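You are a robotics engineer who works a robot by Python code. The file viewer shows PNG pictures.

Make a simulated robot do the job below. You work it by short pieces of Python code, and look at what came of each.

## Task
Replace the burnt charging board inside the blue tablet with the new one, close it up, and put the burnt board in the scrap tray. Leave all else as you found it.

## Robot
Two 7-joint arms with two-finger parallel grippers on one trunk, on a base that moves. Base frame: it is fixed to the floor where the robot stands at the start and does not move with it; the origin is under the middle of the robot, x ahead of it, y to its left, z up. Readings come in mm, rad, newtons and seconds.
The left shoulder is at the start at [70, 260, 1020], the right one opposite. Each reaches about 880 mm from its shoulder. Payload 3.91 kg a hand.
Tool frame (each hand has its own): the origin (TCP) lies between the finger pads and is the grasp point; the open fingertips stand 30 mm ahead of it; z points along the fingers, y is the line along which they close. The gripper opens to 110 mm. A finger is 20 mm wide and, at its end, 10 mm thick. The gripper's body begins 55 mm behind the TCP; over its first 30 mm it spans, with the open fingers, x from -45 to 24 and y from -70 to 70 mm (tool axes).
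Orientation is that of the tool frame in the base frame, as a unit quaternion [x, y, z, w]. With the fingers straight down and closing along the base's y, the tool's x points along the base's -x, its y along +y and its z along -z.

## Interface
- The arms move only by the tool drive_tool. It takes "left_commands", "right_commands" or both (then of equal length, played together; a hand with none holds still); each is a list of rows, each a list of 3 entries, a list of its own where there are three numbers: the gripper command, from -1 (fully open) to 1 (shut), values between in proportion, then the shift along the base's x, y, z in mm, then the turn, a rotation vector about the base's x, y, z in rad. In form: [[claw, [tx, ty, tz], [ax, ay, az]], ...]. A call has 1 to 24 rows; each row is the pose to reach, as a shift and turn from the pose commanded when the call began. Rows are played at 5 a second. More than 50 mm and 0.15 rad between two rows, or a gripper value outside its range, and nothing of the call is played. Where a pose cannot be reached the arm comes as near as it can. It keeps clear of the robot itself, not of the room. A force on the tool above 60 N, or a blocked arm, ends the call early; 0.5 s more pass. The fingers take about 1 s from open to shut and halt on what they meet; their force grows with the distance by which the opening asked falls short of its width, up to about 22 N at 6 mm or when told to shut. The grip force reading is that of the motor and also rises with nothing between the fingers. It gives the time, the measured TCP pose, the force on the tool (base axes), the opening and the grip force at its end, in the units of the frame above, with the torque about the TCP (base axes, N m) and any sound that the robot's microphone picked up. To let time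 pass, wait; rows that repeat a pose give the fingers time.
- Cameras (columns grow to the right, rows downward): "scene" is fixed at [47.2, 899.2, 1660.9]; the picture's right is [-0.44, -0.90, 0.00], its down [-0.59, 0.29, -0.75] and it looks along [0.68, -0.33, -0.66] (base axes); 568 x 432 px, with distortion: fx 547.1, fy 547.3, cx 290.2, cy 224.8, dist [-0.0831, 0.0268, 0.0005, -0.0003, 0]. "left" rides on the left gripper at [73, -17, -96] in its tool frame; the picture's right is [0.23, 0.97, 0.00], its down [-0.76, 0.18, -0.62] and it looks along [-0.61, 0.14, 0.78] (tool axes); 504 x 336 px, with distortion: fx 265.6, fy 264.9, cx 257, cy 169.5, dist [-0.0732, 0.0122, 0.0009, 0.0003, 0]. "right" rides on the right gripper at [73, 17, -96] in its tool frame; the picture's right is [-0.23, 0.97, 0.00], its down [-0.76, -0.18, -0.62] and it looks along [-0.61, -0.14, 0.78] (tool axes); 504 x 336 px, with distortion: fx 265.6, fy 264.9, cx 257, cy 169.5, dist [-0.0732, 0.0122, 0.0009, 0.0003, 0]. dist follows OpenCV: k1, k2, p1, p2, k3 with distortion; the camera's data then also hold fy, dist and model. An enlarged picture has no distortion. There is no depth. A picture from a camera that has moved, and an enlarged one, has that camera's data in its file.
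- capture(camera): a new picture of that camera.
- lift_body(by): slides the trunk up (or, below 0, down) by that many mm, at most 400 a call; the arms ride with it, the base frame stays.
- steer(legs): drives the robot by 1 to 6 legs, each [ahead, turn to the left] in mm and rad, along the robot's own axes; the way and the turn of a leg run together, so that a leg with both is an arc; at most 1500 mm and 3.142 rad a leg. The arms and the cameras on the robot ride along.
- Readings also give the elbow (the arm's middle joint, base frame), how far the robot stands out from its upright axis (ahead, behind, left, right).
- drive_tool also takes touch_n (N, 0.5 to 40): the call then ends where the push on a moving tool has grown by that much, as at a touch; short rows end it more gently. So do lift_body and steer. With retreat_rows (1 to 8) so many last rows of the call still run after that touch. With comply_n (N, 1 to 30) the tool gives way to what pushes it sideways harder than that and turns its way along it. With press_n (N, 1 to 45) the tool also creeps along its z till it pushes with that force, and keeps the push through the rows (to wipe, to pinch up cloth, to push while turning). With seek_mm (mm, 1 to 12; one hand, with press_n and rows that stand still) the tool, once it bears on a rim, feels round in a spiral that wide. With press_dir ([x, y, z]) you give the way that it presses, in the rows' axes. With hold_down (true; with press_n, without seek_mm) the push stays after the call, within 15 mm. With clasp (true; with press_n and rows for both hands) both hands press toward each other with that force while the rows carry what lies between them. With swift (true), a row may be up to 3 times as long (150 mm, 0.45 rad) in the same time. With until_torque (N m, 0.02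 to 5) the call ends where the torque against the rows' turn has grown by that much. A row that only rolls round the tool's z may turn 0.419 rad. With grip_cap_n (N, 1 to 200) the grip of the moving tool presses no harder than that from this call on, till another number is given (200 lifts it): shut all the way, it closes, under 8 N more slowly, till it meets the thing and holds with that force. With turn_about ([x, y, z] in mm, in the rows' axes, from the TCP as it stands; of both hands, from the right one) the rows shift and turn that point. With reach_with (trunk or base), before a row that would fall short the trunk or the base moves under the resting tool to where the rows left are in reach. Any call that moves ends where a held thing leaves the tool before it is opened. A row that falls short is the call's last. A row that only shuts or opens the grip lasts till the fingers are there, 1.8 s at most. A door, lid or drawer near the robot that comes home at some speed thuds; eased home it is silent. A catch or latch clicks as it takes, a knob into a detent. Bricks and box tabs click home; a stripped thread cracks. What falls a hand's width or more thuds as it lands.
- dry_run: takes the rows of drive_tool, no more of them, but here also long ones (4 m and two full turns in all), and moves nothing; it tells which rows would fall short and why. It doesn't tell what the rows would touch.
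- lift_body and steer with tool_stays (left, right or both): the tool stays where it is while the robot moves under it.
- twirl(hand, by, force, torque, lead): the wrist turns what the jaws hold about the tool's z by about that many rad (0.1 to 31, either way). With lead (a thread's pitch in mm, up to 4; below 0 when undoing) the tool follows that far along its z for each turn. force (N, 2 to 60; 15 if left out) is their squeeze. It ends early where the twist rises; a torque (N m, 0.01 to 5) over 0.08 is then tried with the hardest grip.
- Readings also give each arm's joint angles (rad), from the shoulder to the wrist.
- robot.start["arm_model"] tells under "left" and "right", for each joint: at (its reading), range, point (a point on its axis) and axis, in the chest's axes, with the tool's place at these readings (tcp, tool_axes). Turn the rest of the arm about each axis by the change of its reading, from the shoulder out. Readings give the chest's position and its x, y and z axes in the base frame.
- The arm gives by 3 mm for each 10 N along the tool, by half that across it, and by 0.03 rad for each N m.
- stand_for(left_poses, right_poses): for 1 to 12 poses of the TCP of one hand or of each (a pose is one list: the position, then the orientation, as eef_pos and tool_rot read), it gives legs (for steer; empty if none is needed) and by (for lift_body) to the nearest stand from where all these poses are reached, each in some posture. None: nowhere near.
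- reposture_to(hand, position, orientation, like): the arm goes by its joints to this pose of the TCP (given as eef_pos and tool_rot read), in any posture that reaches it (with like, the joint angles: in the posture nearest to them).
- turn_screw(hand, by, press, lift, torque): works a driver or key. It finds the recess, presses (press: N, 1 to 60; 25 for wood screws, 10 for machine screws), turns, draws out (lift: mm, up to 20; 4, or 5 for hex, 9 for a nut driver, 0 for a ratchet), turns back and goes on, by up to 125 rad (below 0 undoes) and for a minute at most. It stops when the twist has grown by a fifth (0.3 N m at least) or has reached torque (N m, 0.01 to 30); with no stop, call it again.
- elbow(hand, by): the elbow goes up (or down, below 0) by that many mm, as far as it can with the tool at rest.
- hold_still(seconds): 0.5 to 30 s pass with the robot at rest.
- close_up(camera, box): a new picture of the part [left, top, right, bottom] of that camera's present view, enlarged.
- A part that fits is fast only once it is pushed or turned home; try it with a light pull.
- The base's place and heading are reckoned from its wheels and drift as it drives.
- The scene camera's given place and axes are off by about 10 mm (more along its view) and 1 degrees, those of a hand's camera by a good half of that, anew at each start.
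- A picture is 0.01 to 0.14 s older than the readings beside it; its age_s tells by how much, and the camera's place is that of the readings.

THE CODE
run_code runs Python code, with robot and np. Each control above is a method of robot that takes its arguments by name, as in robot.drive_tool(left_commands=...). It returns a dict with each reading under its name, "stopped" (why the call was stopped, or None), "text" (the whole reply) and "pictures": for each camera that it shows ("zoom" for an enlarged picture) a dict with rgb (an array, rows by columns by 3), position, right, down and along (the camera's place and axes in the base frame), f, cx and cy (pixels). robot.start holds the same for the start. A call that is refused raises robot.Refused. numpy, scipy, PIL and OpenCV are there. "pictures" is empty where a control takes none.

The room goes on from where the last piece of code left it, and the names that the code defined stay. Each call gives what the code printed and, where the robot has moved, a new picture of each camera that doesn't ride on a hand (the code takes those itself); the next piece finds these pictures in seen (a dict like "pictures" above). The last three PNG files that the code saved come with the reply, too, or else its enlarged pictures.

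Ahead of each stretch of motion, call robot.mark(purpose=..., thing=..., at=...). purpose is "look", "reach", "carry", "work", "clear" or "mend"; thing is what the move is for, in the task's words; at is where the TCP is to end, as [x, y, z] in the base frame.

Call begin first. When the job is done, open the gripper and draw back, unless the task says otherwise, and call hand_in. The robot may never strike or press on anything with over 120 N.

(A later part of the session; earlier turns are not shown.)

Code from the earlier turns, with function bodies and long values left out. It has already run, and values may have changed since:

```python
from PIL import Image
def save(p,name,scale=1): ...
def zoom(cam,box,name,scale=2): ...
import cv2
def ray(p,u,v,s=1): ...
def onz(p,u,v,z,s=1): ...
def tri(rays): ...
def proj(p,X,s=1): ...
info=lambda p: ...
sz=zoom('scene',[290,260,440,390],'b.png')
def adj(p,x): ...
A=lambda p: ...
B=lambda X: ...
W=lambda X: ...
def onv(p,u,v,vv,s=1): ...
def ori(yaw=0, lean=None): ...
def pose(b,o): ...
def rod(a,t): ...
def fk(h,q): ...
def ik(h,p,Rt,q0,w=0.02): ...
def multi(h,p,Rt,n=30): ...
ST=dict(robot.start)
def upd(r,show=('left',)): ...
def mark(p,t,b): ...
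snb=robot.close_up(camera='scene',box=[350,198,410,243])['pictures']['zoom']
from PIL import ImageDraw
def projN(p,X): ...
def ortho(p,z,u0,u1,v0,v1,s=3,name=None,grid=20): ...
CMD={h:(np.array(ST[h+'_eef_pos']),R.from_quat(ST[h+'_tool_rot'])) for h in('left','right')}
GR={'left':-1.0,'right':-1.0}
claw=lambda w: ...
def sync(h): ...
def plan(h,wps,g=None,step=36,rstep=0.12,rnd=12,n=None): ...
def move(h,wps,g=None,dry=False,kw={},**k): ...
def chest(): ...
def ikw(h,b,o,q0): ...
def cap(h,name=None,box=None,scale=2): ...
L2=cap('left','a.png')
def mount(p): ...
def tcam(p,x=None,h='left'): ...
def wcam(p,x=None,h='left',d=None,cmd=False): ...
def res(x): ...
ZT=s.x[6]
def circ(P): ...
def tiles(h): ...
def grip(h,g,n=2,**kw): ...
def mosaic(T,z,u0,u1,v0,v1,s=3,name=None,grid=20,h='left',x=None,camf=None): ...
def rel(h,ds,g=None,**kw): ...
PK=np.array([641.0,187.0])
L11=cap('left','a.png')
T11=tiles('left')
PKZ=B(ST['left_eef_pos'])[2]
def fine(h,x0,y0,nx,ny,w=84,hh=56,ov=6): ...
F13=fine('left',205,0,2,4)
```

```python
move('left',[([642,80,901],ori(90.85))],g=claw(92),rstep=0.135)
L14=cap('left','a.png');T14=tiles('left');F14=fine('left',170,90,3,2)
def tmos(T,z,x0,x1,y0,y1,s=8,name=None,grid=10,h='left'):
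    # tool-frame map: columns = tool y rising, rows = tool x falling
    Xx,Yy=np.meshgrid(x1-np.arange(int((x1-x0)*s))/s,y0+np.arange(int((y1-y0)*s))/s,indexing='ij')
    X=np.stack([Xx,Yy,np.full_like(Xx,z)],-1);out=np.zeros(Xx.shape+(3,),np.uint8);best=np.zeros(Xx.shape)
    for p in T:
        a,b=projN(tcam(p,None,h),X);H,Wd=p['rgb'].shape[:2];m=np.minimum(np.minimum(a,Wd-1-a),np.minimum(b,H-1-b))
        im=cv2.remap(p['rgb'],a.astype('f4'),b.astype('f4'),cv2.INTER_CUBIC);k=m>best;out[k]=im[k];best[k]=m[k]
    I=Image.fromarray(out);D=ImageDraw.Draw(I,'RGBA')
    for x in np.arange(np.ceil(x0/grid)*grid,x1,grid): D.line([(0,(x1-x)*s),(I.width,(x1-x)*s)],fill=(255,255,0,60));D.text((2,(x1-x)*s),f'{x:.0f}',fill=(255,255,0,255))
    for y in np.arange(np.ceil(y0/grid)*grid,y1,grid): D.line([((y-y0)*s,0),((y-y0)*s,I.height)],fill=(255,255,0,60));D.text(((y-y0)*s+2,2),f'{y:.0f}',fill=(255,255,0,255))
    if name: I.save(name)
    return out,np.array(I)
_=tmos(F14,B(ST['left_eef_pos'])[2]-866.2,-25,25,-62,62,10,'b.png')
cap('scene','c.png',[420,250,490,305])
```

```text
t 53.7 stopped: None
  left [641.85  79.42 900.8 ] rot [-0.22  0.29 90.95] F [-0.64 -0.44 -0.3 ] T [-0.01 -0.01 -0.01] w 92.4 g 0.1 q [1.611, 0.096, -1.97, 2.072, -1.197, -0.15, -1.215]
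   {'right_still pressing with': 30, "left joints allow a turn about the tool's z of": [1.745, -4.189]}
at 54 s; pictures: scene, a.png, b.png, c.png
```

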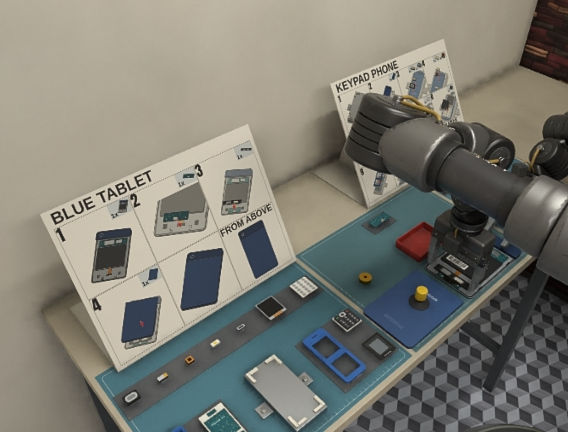

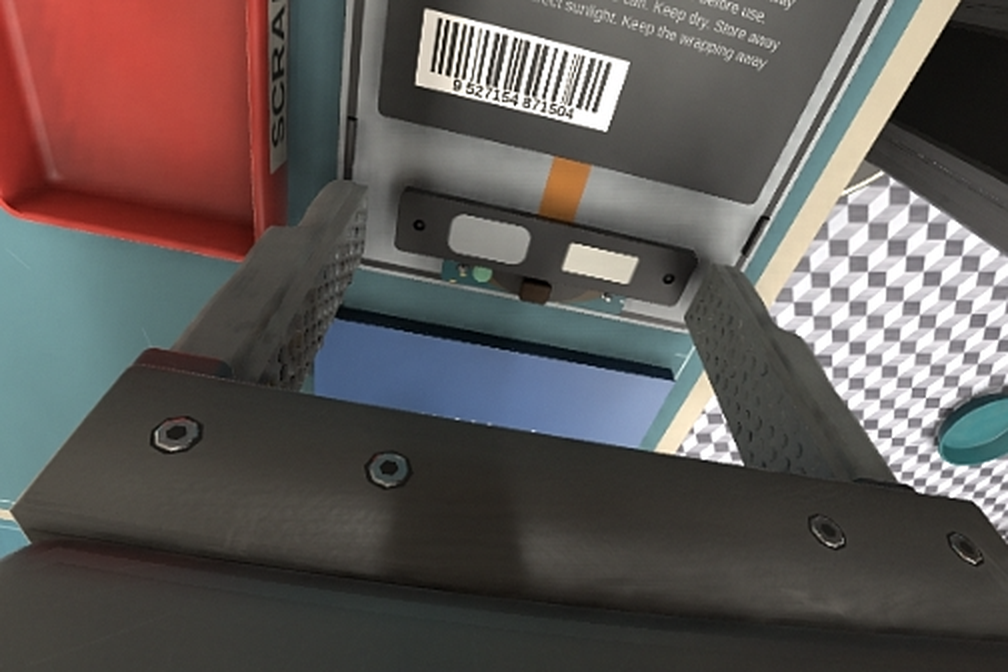

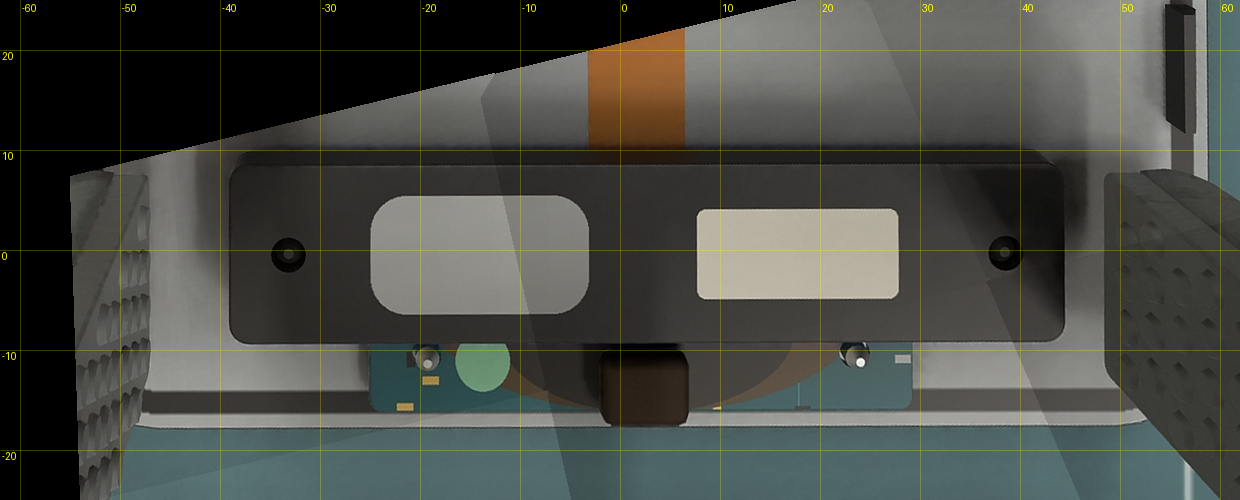

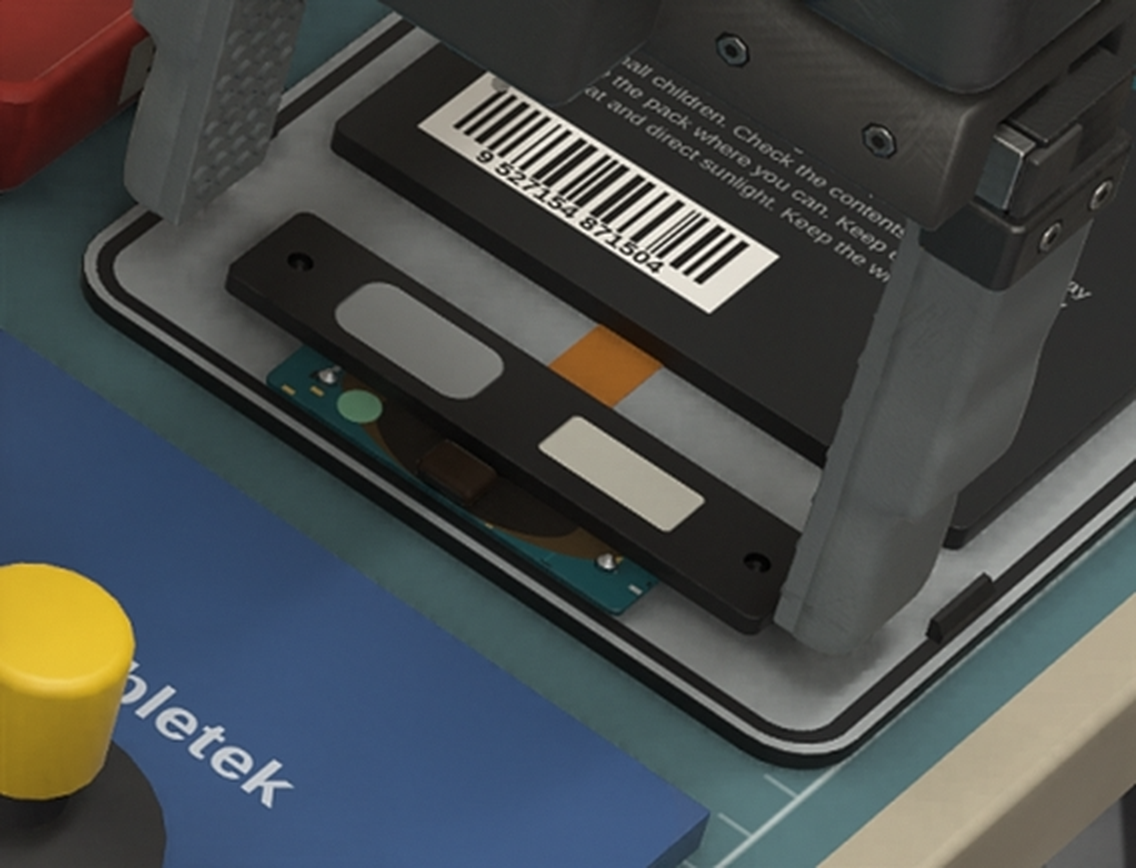

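```python
SP=np.array([639.3,80.5,892.5]); OSP=ori(90.9)
move('left',[(SP+[0,0,4.5],OSP),(SP,OSP)],step=3,rnd=1)
print(B(CMD['left'][0]))
F15=fine('left',170,90,3,2);T15=tiles('left')
_=tmos(F15,26.6,-25,25,-62,62,10,'b.png')
cap('scene','c.png',[420,250,490,305])
```

```text
t 55.0 stopped: None
  left [638.8   79.66 893.7 ] rot [-0.22  0.29 90.95] F [-2.2   1.04  0.8 ] T [ 0.01 -0.04  0.02] w 92.2 g 0.1 q [1.592, 0.093, -1.979, 2.07, -1.194, -0.173, -1.213]
   {'right_still pressing with': 30, "left joints allow a turn about the tool's z of": [1.745, -4.189]}
[639.3  80.5 892.5]
at 55 s; pictures: scene, b.png, c.png
```

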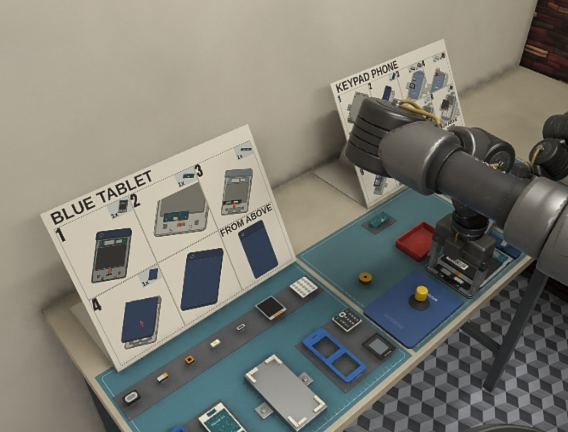

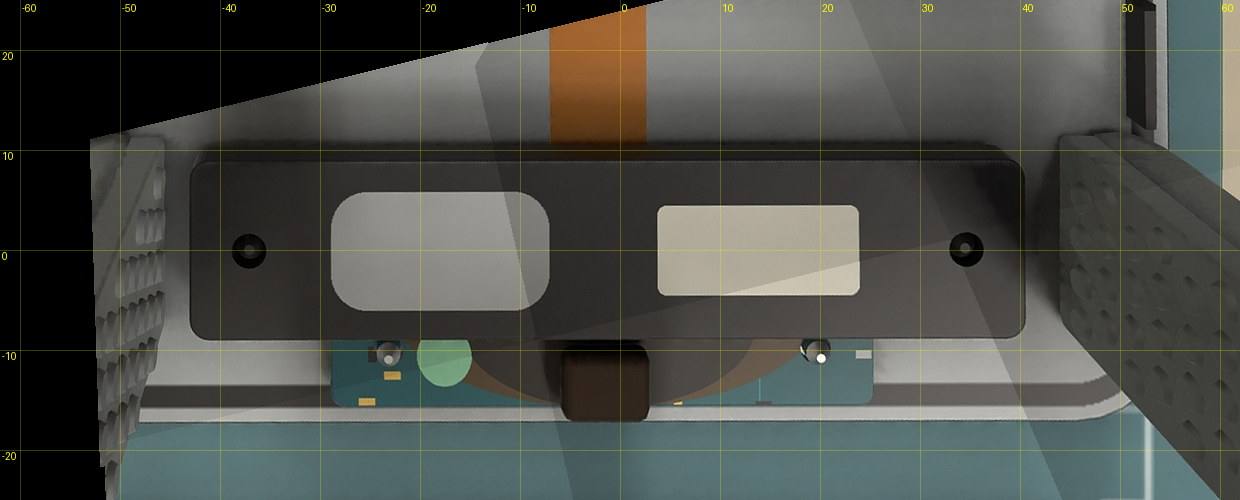

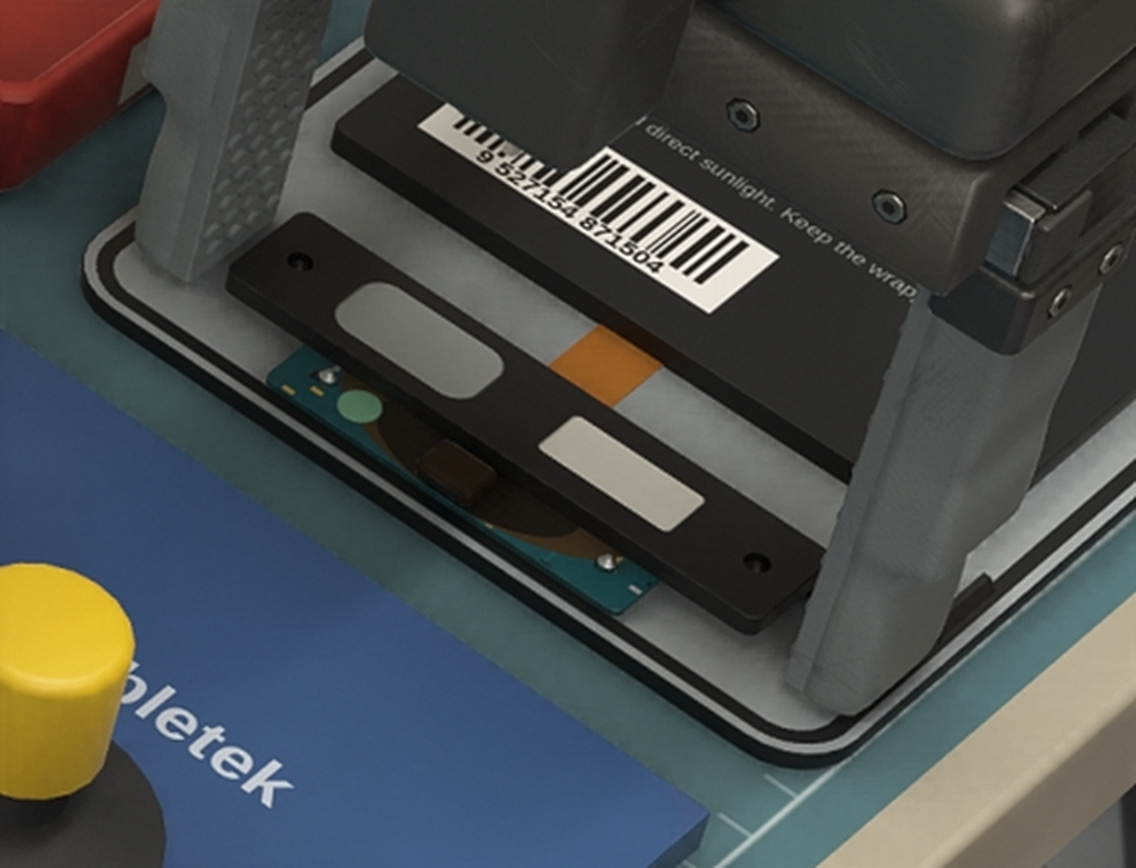

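```python
r=upd(robot.drive_tool(left_commands=[[claw(92),list(W([1.0,0,0])),[0,0,0]]]+[[1,list(W([1.0,0,0])),[0,0,0]]]*2));GR['left']=1;CMD['left']=(CMD['left'][0]+W([1,0,0]),CMD['left'][1])
F16=fine('left',170,90,3,2);T16=tiles('left')
_=tmos(F16,26.6,-25,25,-62,62,10,'b.png')
S16=cap('scene','c.png',[420,250,490,305])
```

```text
t 56.1 stopped: None
  left [640.33  79.95 892.7 ] rot [-0.36  0.18 90.95] F [-0.38 -2.08  1.1 ] T [-0.    0.02 -0.01] w 83.5 g 22.5 q [1.592, 0.096, -1.979, 2.066, -1.194, -0.173, -1.22]
   {'left_mean force': [-0.31, -0.9, 0.99], 'right_mean force': [0.42, 0.0, 29.38], 'right_still pressing with': 30, "left joints allow a turn about the tool's z of": [1.745, -4.189]}
at 56 s; pictures: scene, b.png, c.png
```

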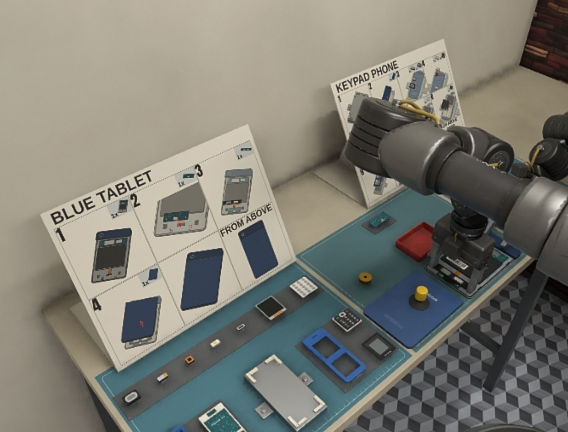

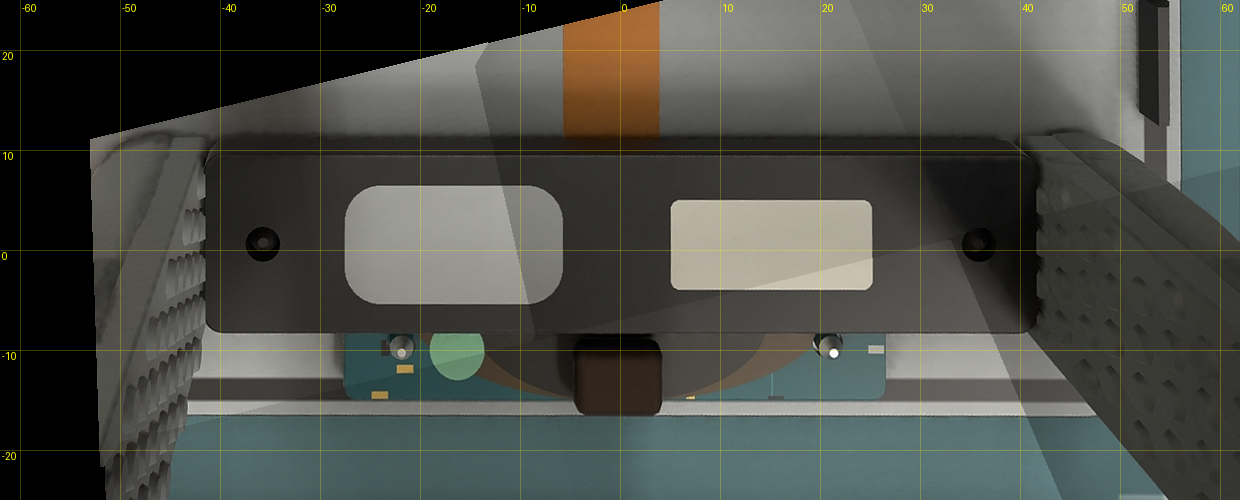

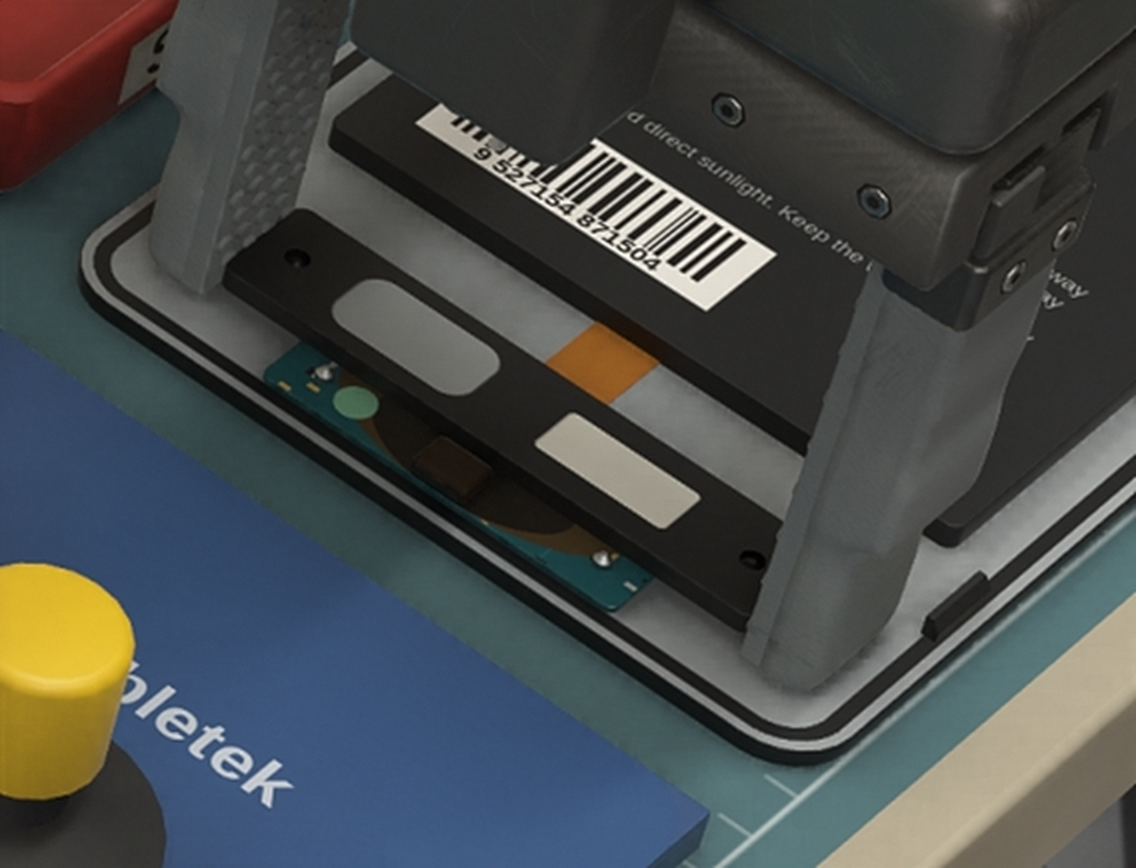

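```python
mark('work','speaker bar (pull it off its pins)',SP+[1,0,5])
r=rel('left',[[0,0,z] for z in(0.8,1.6,2.4,3.2,4,4.8)])
F17=fine('left',170,90,3,2);T17=tiles('left')
_=tmos(F17,26.6,-25,25,-62,62,10,'b.png')
S17=cap('scene','c.png',[420,250,490,305])
```

```text
t 57.5 stopped: None
  left [641.56  79.51 898.5 ] rot [-0.51  0.07 90.95] F [-0.33  0.3  -0.1 ] T [ 0.   -0.03  0.  ] w 83.5 g 22.1 q [1.6, 0.096, -1.974, 2.073, -1.197, -0.166, -1.215]
   {'right_still pressing with': 30, "left joints allow a turn about the tool's z of": [1.745, -4.189], 'heard': 'pop'}
at 58 s; pictures: scene, b.png, c.png
```

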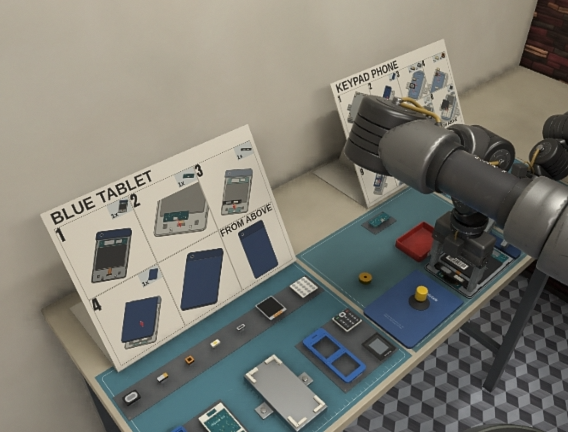

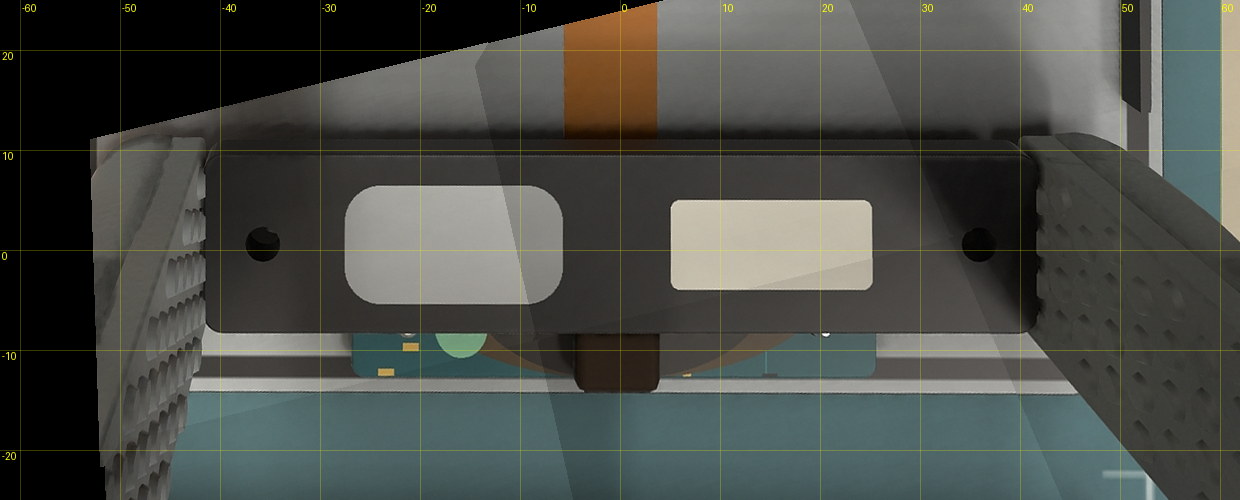

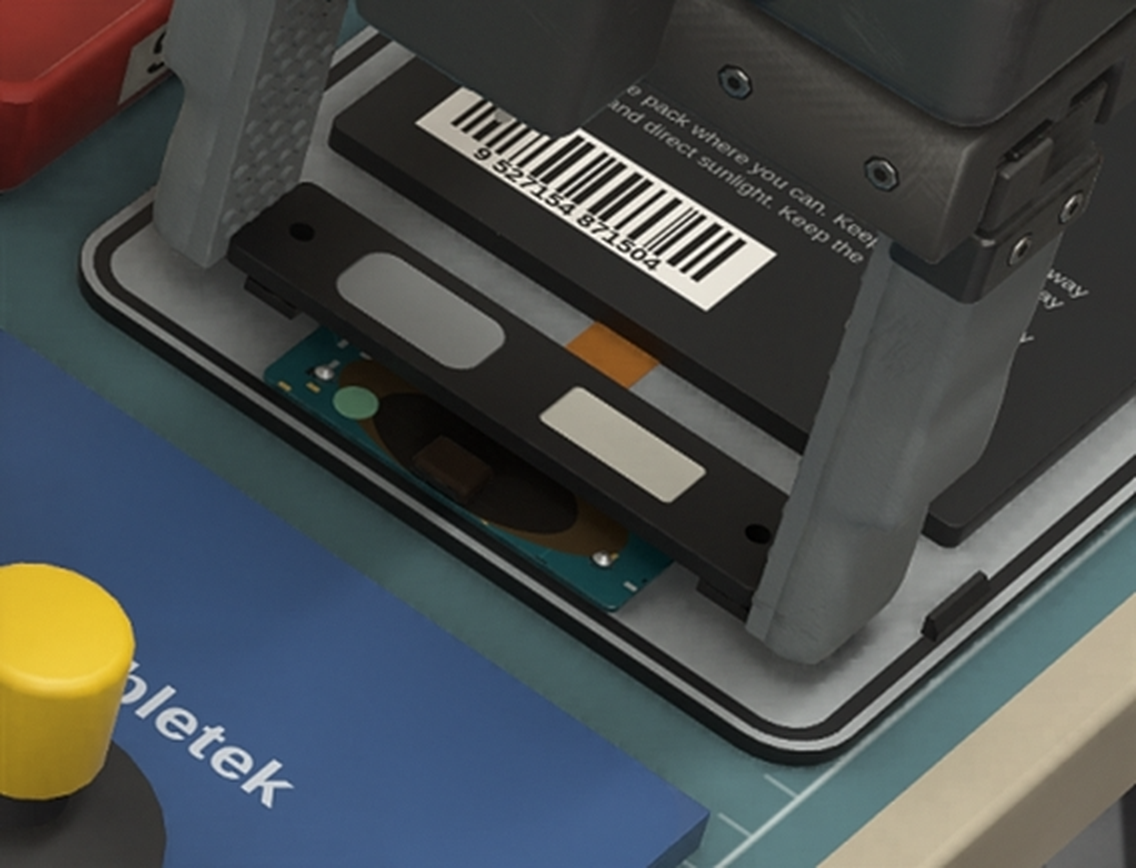

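```python
SPCMD=(B(CMD['left'][0]),CMD['left'][1]); print(SPCMD[0])
SK=np.array([778.0,150.0])
mark('carry','speaker bar',[*SK,888])
move('left',[([642,84,916],OSP),([765,148,918],None),([*SK,894],None)],step=20,rnd=4)
T18=tiles('left')
move('left',[([*SK,885],None)],step=1.6,kw=dict(touch_n=2))
F19=fine('left',170,90,3,2);T19=tiles('left')
_=tmos(F19,26.6,-25,25,-62,62,10,'a.png')
S19=cap('scene','b.png',[345,225,415,280]);S19b=cap('scene','c.png',[420,250,490,305])
```

```text
[640.3  80.5 897.3]
t 60.3 stopped: None
  left [780.78 150.01 895.9 ] rot [-0.36  0.18 90.95] F [-0.97 -0.14 -0.6 ] T [ 0.02  0.   -0.02] w 83.5 g 21.9 q [1.642, 0.258, -2.032, 1.663, -1.117, 0.031, -1.759]
   {'right_still pressing with': 30, "left joints allow a turn about the tool's z of": [1.396, -4.887]}
t 62.1 stopped: stopped in row 6 (left hand): the force on the tool changed by as much as was asked; the commanded pose now lies on the row's line, as far along as the tool got
  left [778.83 149.   889.9 ] rot [-0.36  0.18 90.86] F [ 0.99 -0.9   0.1 ] T [0.01 0.06 0.03] w 83.5 g 21.3 q [1.632, 0.257, -2.035, 1.658, -1.112, 0.023, -1.761]
   {'right_still pressing with': 30, "left joints allow a turn about the tool's z of": [1.396, -4.887], 'stopped in row 6 (left hand)': "the force on the tool changed by as much as was asked; the commanded pose now lies on the row's line, as far along as the tool got"}
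at 62 s; pictures: scene, a.png, b.png, c.png
```

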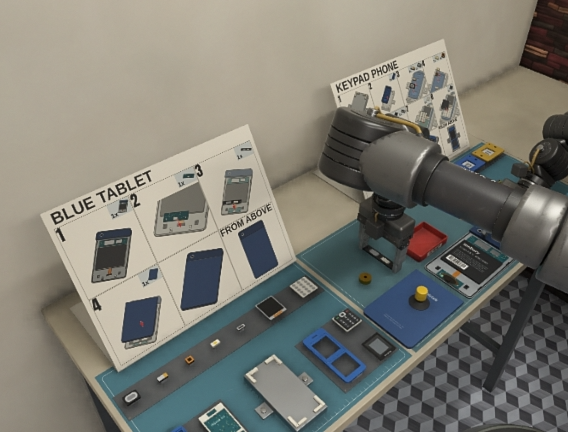

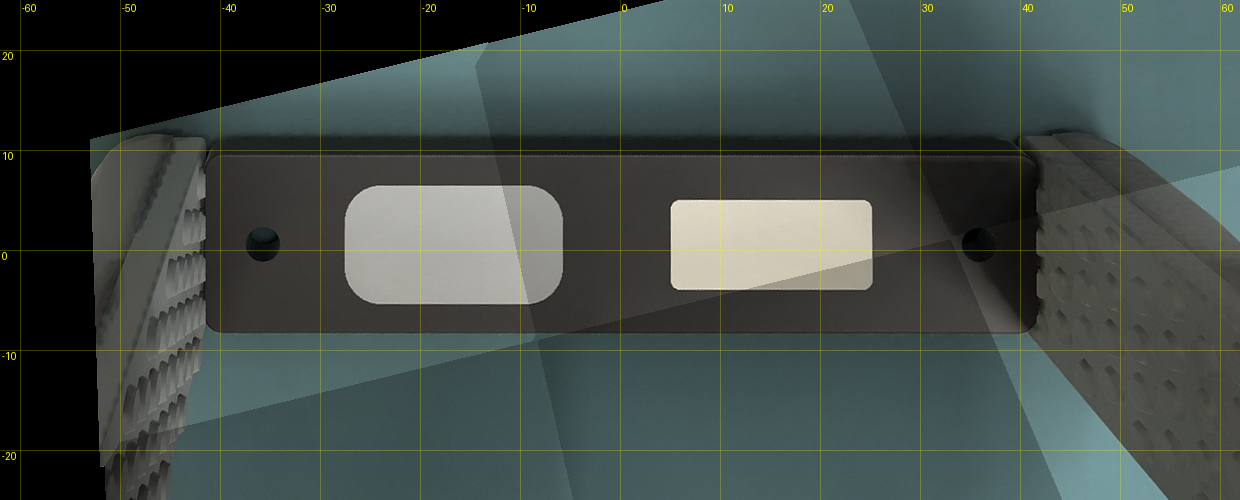

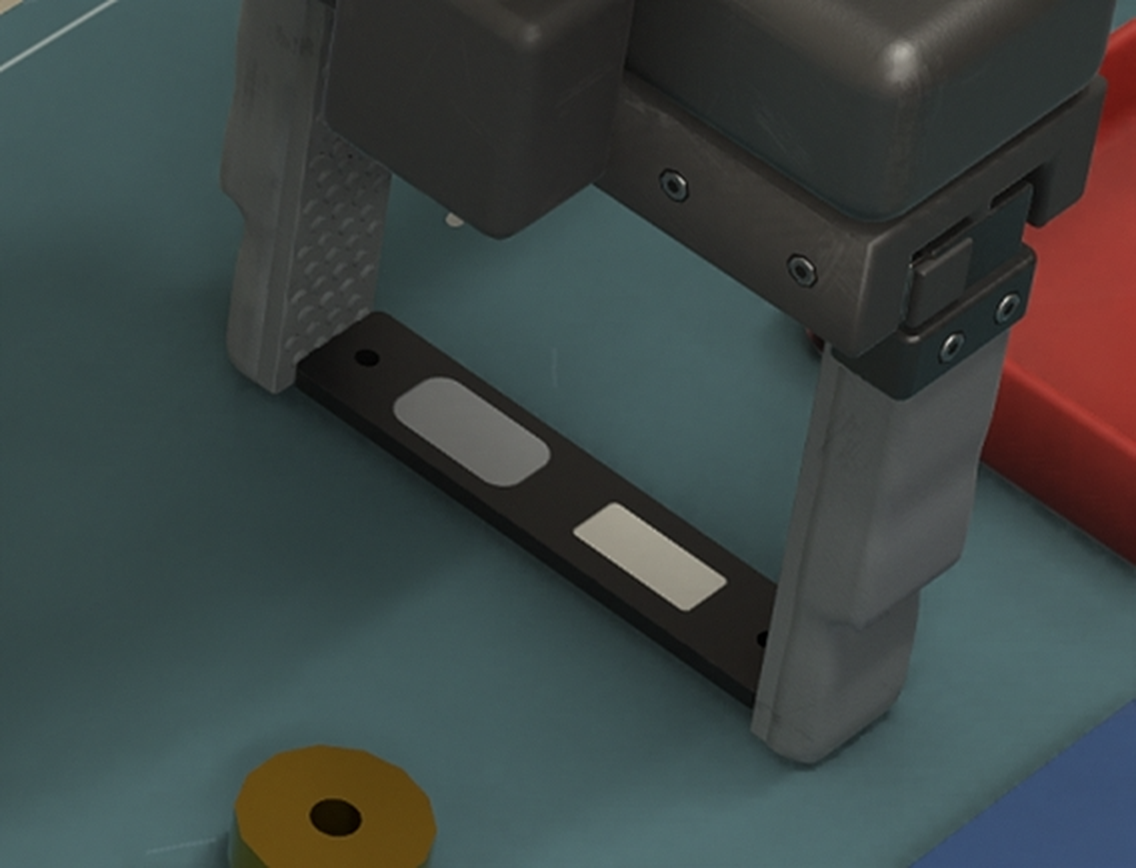

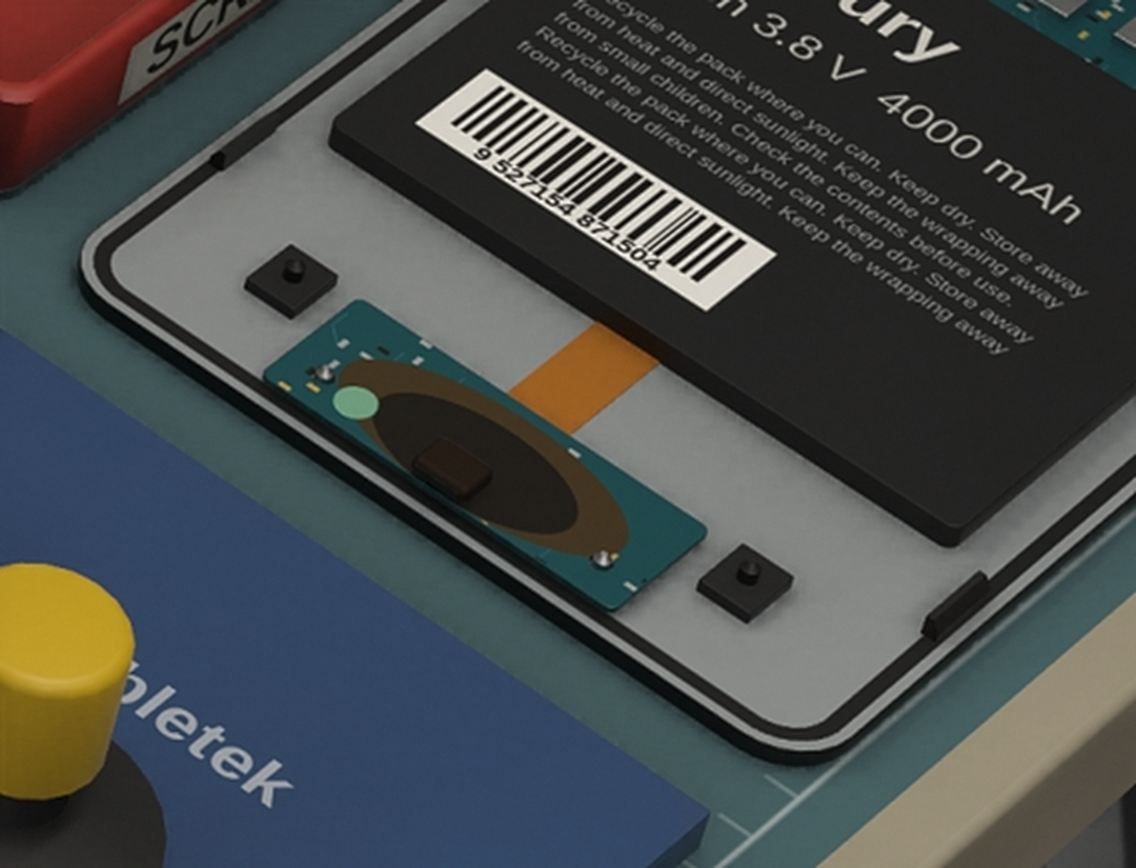

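```python
CMD['left']=(W([*SK,889.0]),OSP)
mark('clear','speaker bar',[*SK,900])
r=upd(robot.drive_tool(left_commands=[[claw(92),[0,0,0.3],[0,0,0]]]*2));GR['left']=claw(92);CMD['left']=(W([*SK,889.3]),OSP)
F20=fine('left',170,90,3,2)
mark('reach','burnt charging board',[642.5,86.4,892])
OB=ori(0.85)
rows,end,_=plan('left',[([*SK,917],OSP),([660,95,917],ori(15)),([642.5,86.4,901],OB)],step=26,rstep=0.13,rnd=4)
k=[i for i,r_ in enumerate(rows) if r_[1][2]>20][0]
for r_ in rows[k:]: r_[0]=claw(29)
print(len(rows),k)
r=upd(robot.drive_tool(left_commands=rows));GR['left']=claw(29);CMD['left']=end
F21=fine('left',205,20,2,4);T21=tiles('left')
_=tmos(F20,26.6,-25,25,-62,62,10,'a.png')
_=tmos(F21,B(ST['left_eef_pos'])[2]-863,-50,50,-40,35,10,'b.png')
S21=cap('scene','c.png',[420,250,490,305])
```

```text
t 62.8 stopped: None
  left [779.01 149.27 890.  ] rot [-0.36  0.18 90.86] F [ 0.2  -0.78 -0.1 ] T [-0.01  0.02  0.01] w 91.3 g 0.2 q [1.632, 0.258, -2.035, 1.66, -1.112, 0.023, -1.761]
   {'right_still pressing with': 30, "left joints allow a turn about the tool's z of": [1.396, -4.887]}
16 1
t 66.5 stopped: None
  left [644.31  84.86 903.2 ] rot [-0.08  0.24  1.07] F [-0.45  0.23  0.4 ] T [0.02 0.01 0.  ] w 29.4 g 0.0 q [1.705, 0.07, -2.082, 2.093, -1.065, -0.117, -2.766]
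   {'right_still pressing with': 30, "left joints allow a turn about the tool's z of": [0.175, -5.76]}
at 67 s; pictures: scene, a.png, b.png, c.png
```

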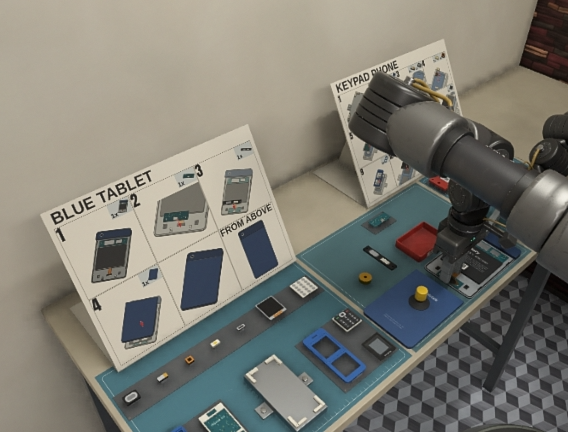

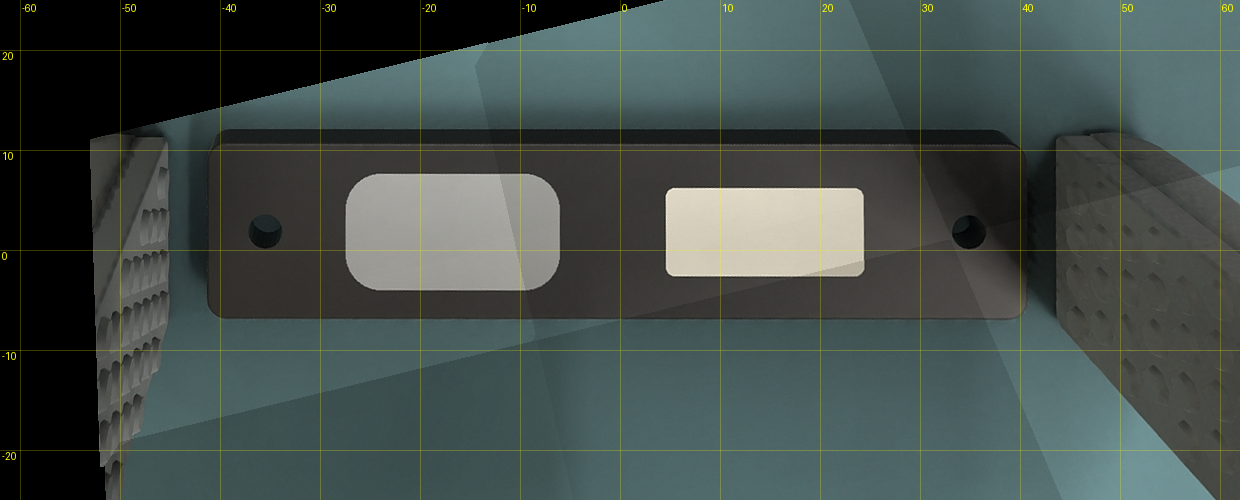

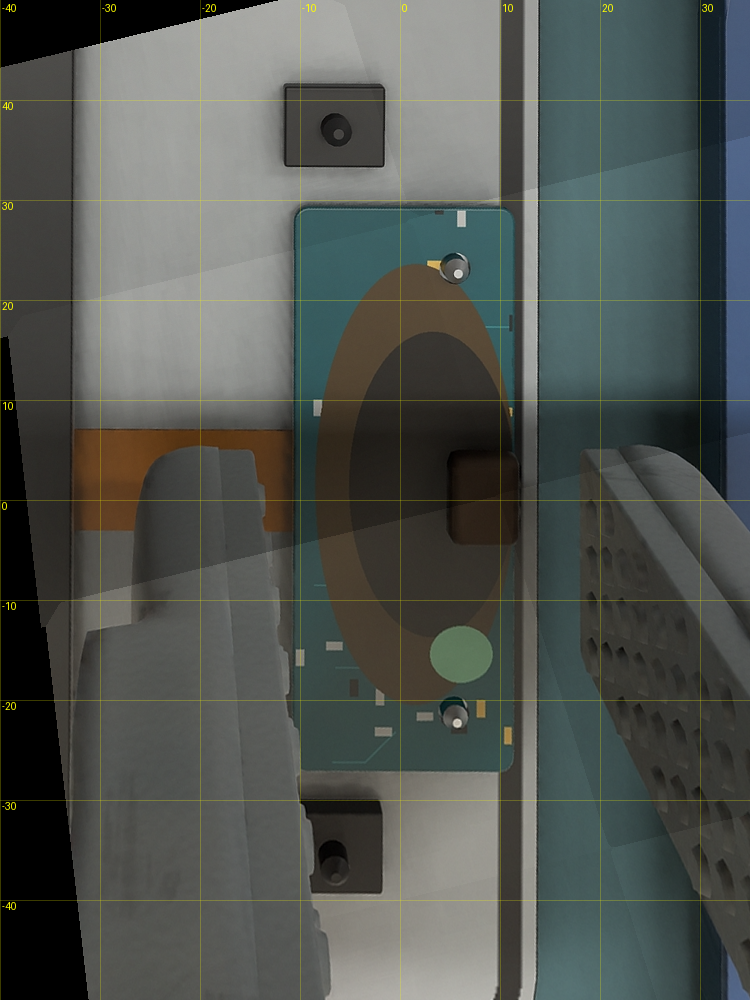

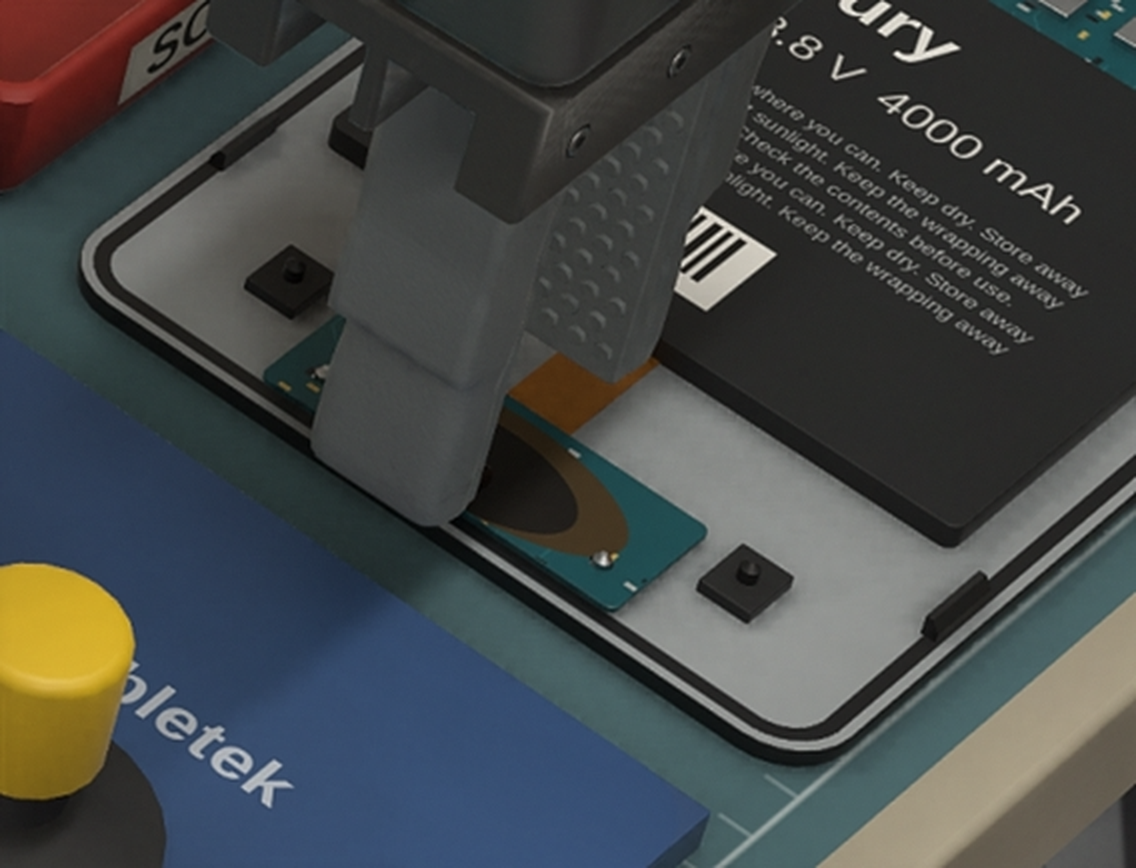

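```python
S22=cap('scene','a.png',[345,225,415,280])
def shift(p,q,box):
    x0,y0,x1,y1=box;g=lambda a:cv2.cvtColor(a['rgb'],cv2.COLOR_RGB2GRAY).astype('f4')
    T=g(p)[y0:y1,x0:x1];I=g(q);m=cv2.matchTemplate(I,T,cv2.TM_CCOEFF_NORMED);_,mx,_,loc=cv2.minMaxLoc(m)
    Wm=np.array([[1,0,loc[0]],[0,1,loc[1]]],'f4');cc,Wm=cv2.findTransformECC(T,I,Wm,cv2.MOTION_TRANSLATION,(3,100,1e-5),None,3)
    return Wm[:,2]-[x0,y0],cc
print(shift(S19,S22,(283,246,368,310)))
X0=onz(A(S22),650,556,861,2);print('px per mm u,v,z',[proj(A(S22),X0+W(e))-proj(A(S22),X0) for e in np.eye(3)])
# true sizes from the far scene camera
print('speaker holes',np.linalg.norm(onz(A(S19),367,357,862,2)-onz(A(S19),767,639,862,2)))
print('pins',np.linalg.norm(onz(A(S19b),295,262,865,2)-onz(A(S19b),749,565,865,2)),np.linalg.norm(onz(A(S19b),324,372,864,2)-onz(A(S19b),602,557,864,2)))
print('ticks',np.linalg.norm(onz(A(sz),722,727,ZT,2)-onz(A(sz),595,835,ZT,2)))
# finger tip corner against the board in the scene picture
p=A(S21);bc=onz(p,708,524,863,2);print('board corner',B(bc))
for dz in(8,9,10,11):print(dz,proj(p,bc+W([29.2-9.8,-14.7+10.55+0.33,dz]),2))
cap('scene','b.png',[440,265,480,295])
```

```text
(array([-1.79,  5.61]), 0.9964849409656237)
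px per mm u,v,z [array([-2.8 , -1.97]), array([-2.44,  1.69]), array([ 0.48, -2.63])]
speaker holes 72.38007416280622
pins 72.65395063030579 44.180698945522906
ticks 50.20112124064777
board corner [617.68  74.27 863.  ]
8 [614.6  386.33]
9 [616.26 381.05]
10 [617.92 375.76]
11 [619.58 370.47]
at 67 s; pictures: a.png, b.png
```

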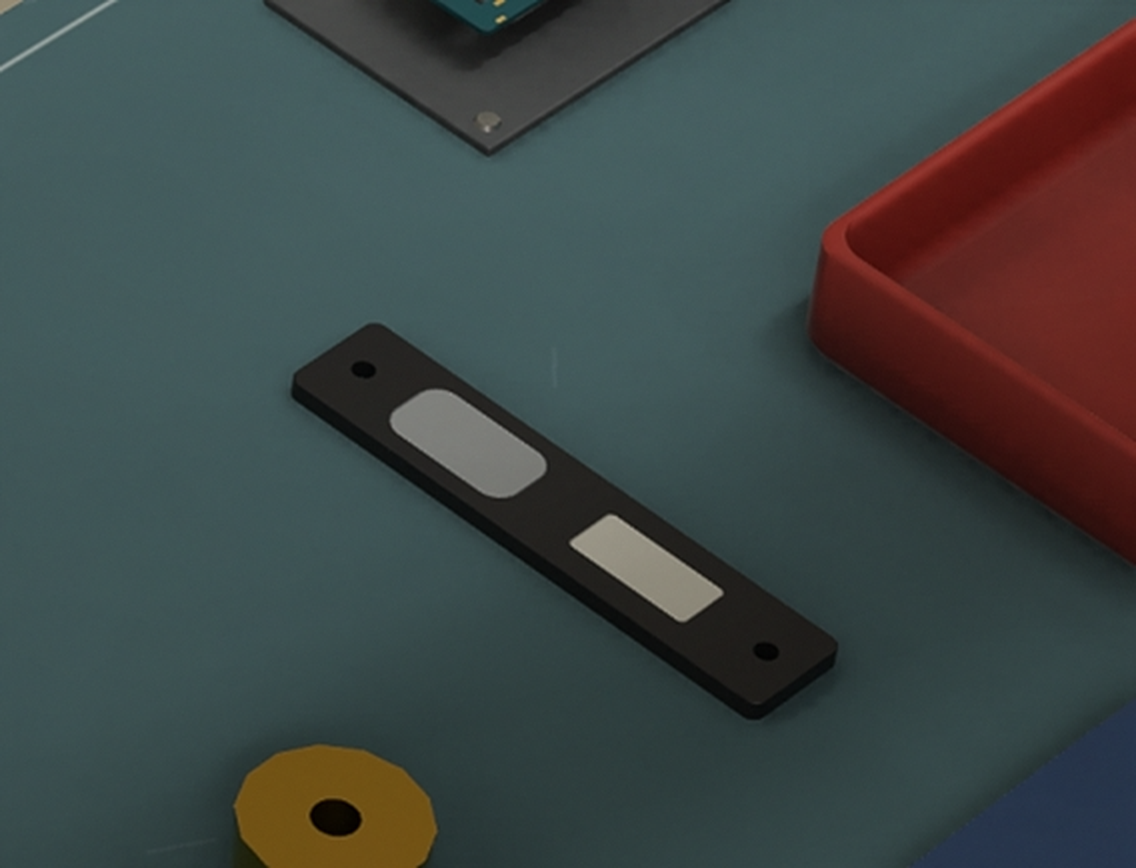

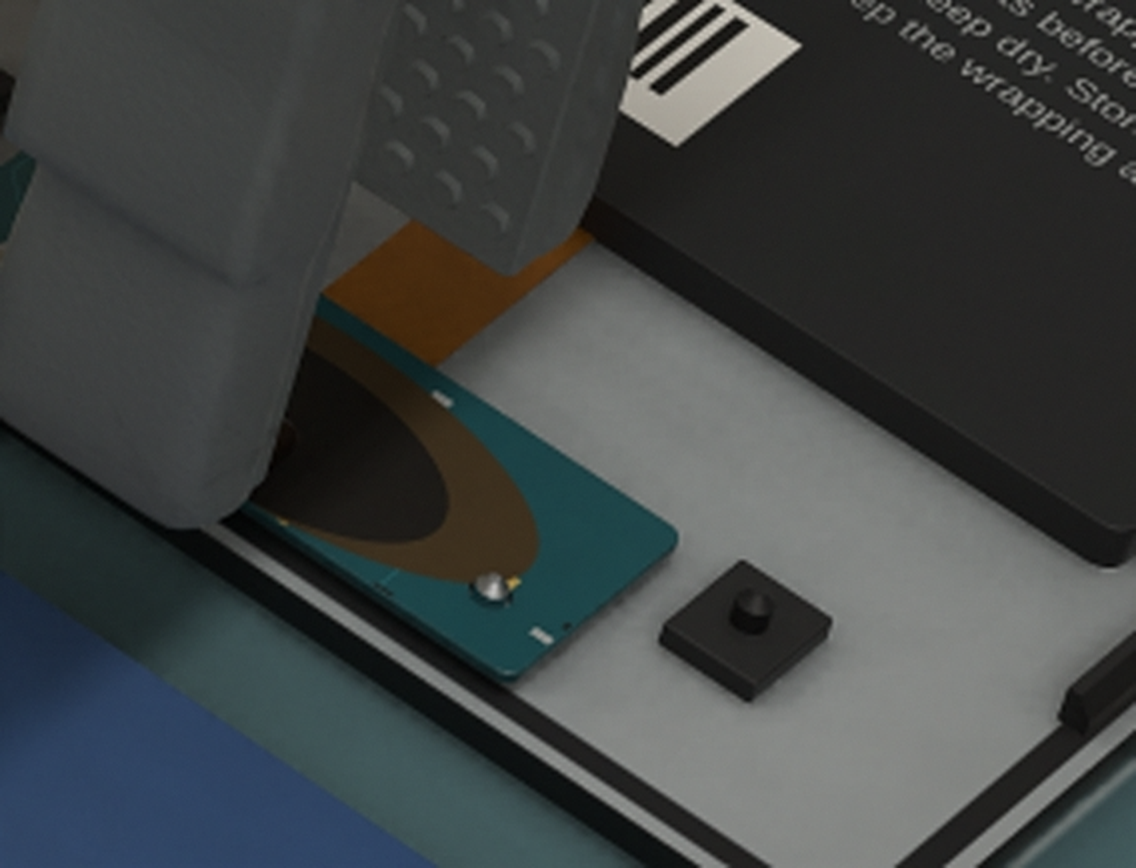

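```python
BD=np.array([641.2,86.7])
move('left',[([*BD,895],OB),([*BD,887.5],OB)],step=1.8,rnd=1,kw=dict(touch_n=2.5))
F23=fine('left',205,40,2,4);T23=tiles('left')
_=tmos(F23,29,-50,50,-40,35,10,'a.png')
S23=cap('scene','b.png',[440,265,480,295])
```

```text
t 68.7 stopped: stopped in row 8 (left hand): the force on the tool changed by as much as was asked; the commanded pose now lies on the row's line, as far along as the tool got
  left [642.21  85.14 893.4 ] rot [-0.2   0.26  1.07] F [ 0.65 -0.29  1.3 ] T [-0.04 -0.05 -0.04] w 29.5 g 0.3 q [1.682, 0.068, -2.091, 2.084, -1.061, -0.136, -2.772]
   {'right_still pressing with': 30, "left joints allow a turn about the tool's z of": [0.175, -5.76], 'stopped in row 8 (left hand)': "the force on the tool changed by as much as was asked; the commanded pose now lies on the row's line, as far along as the tool got"}
at 69 s; pictures: scene, a.png, b.png
```

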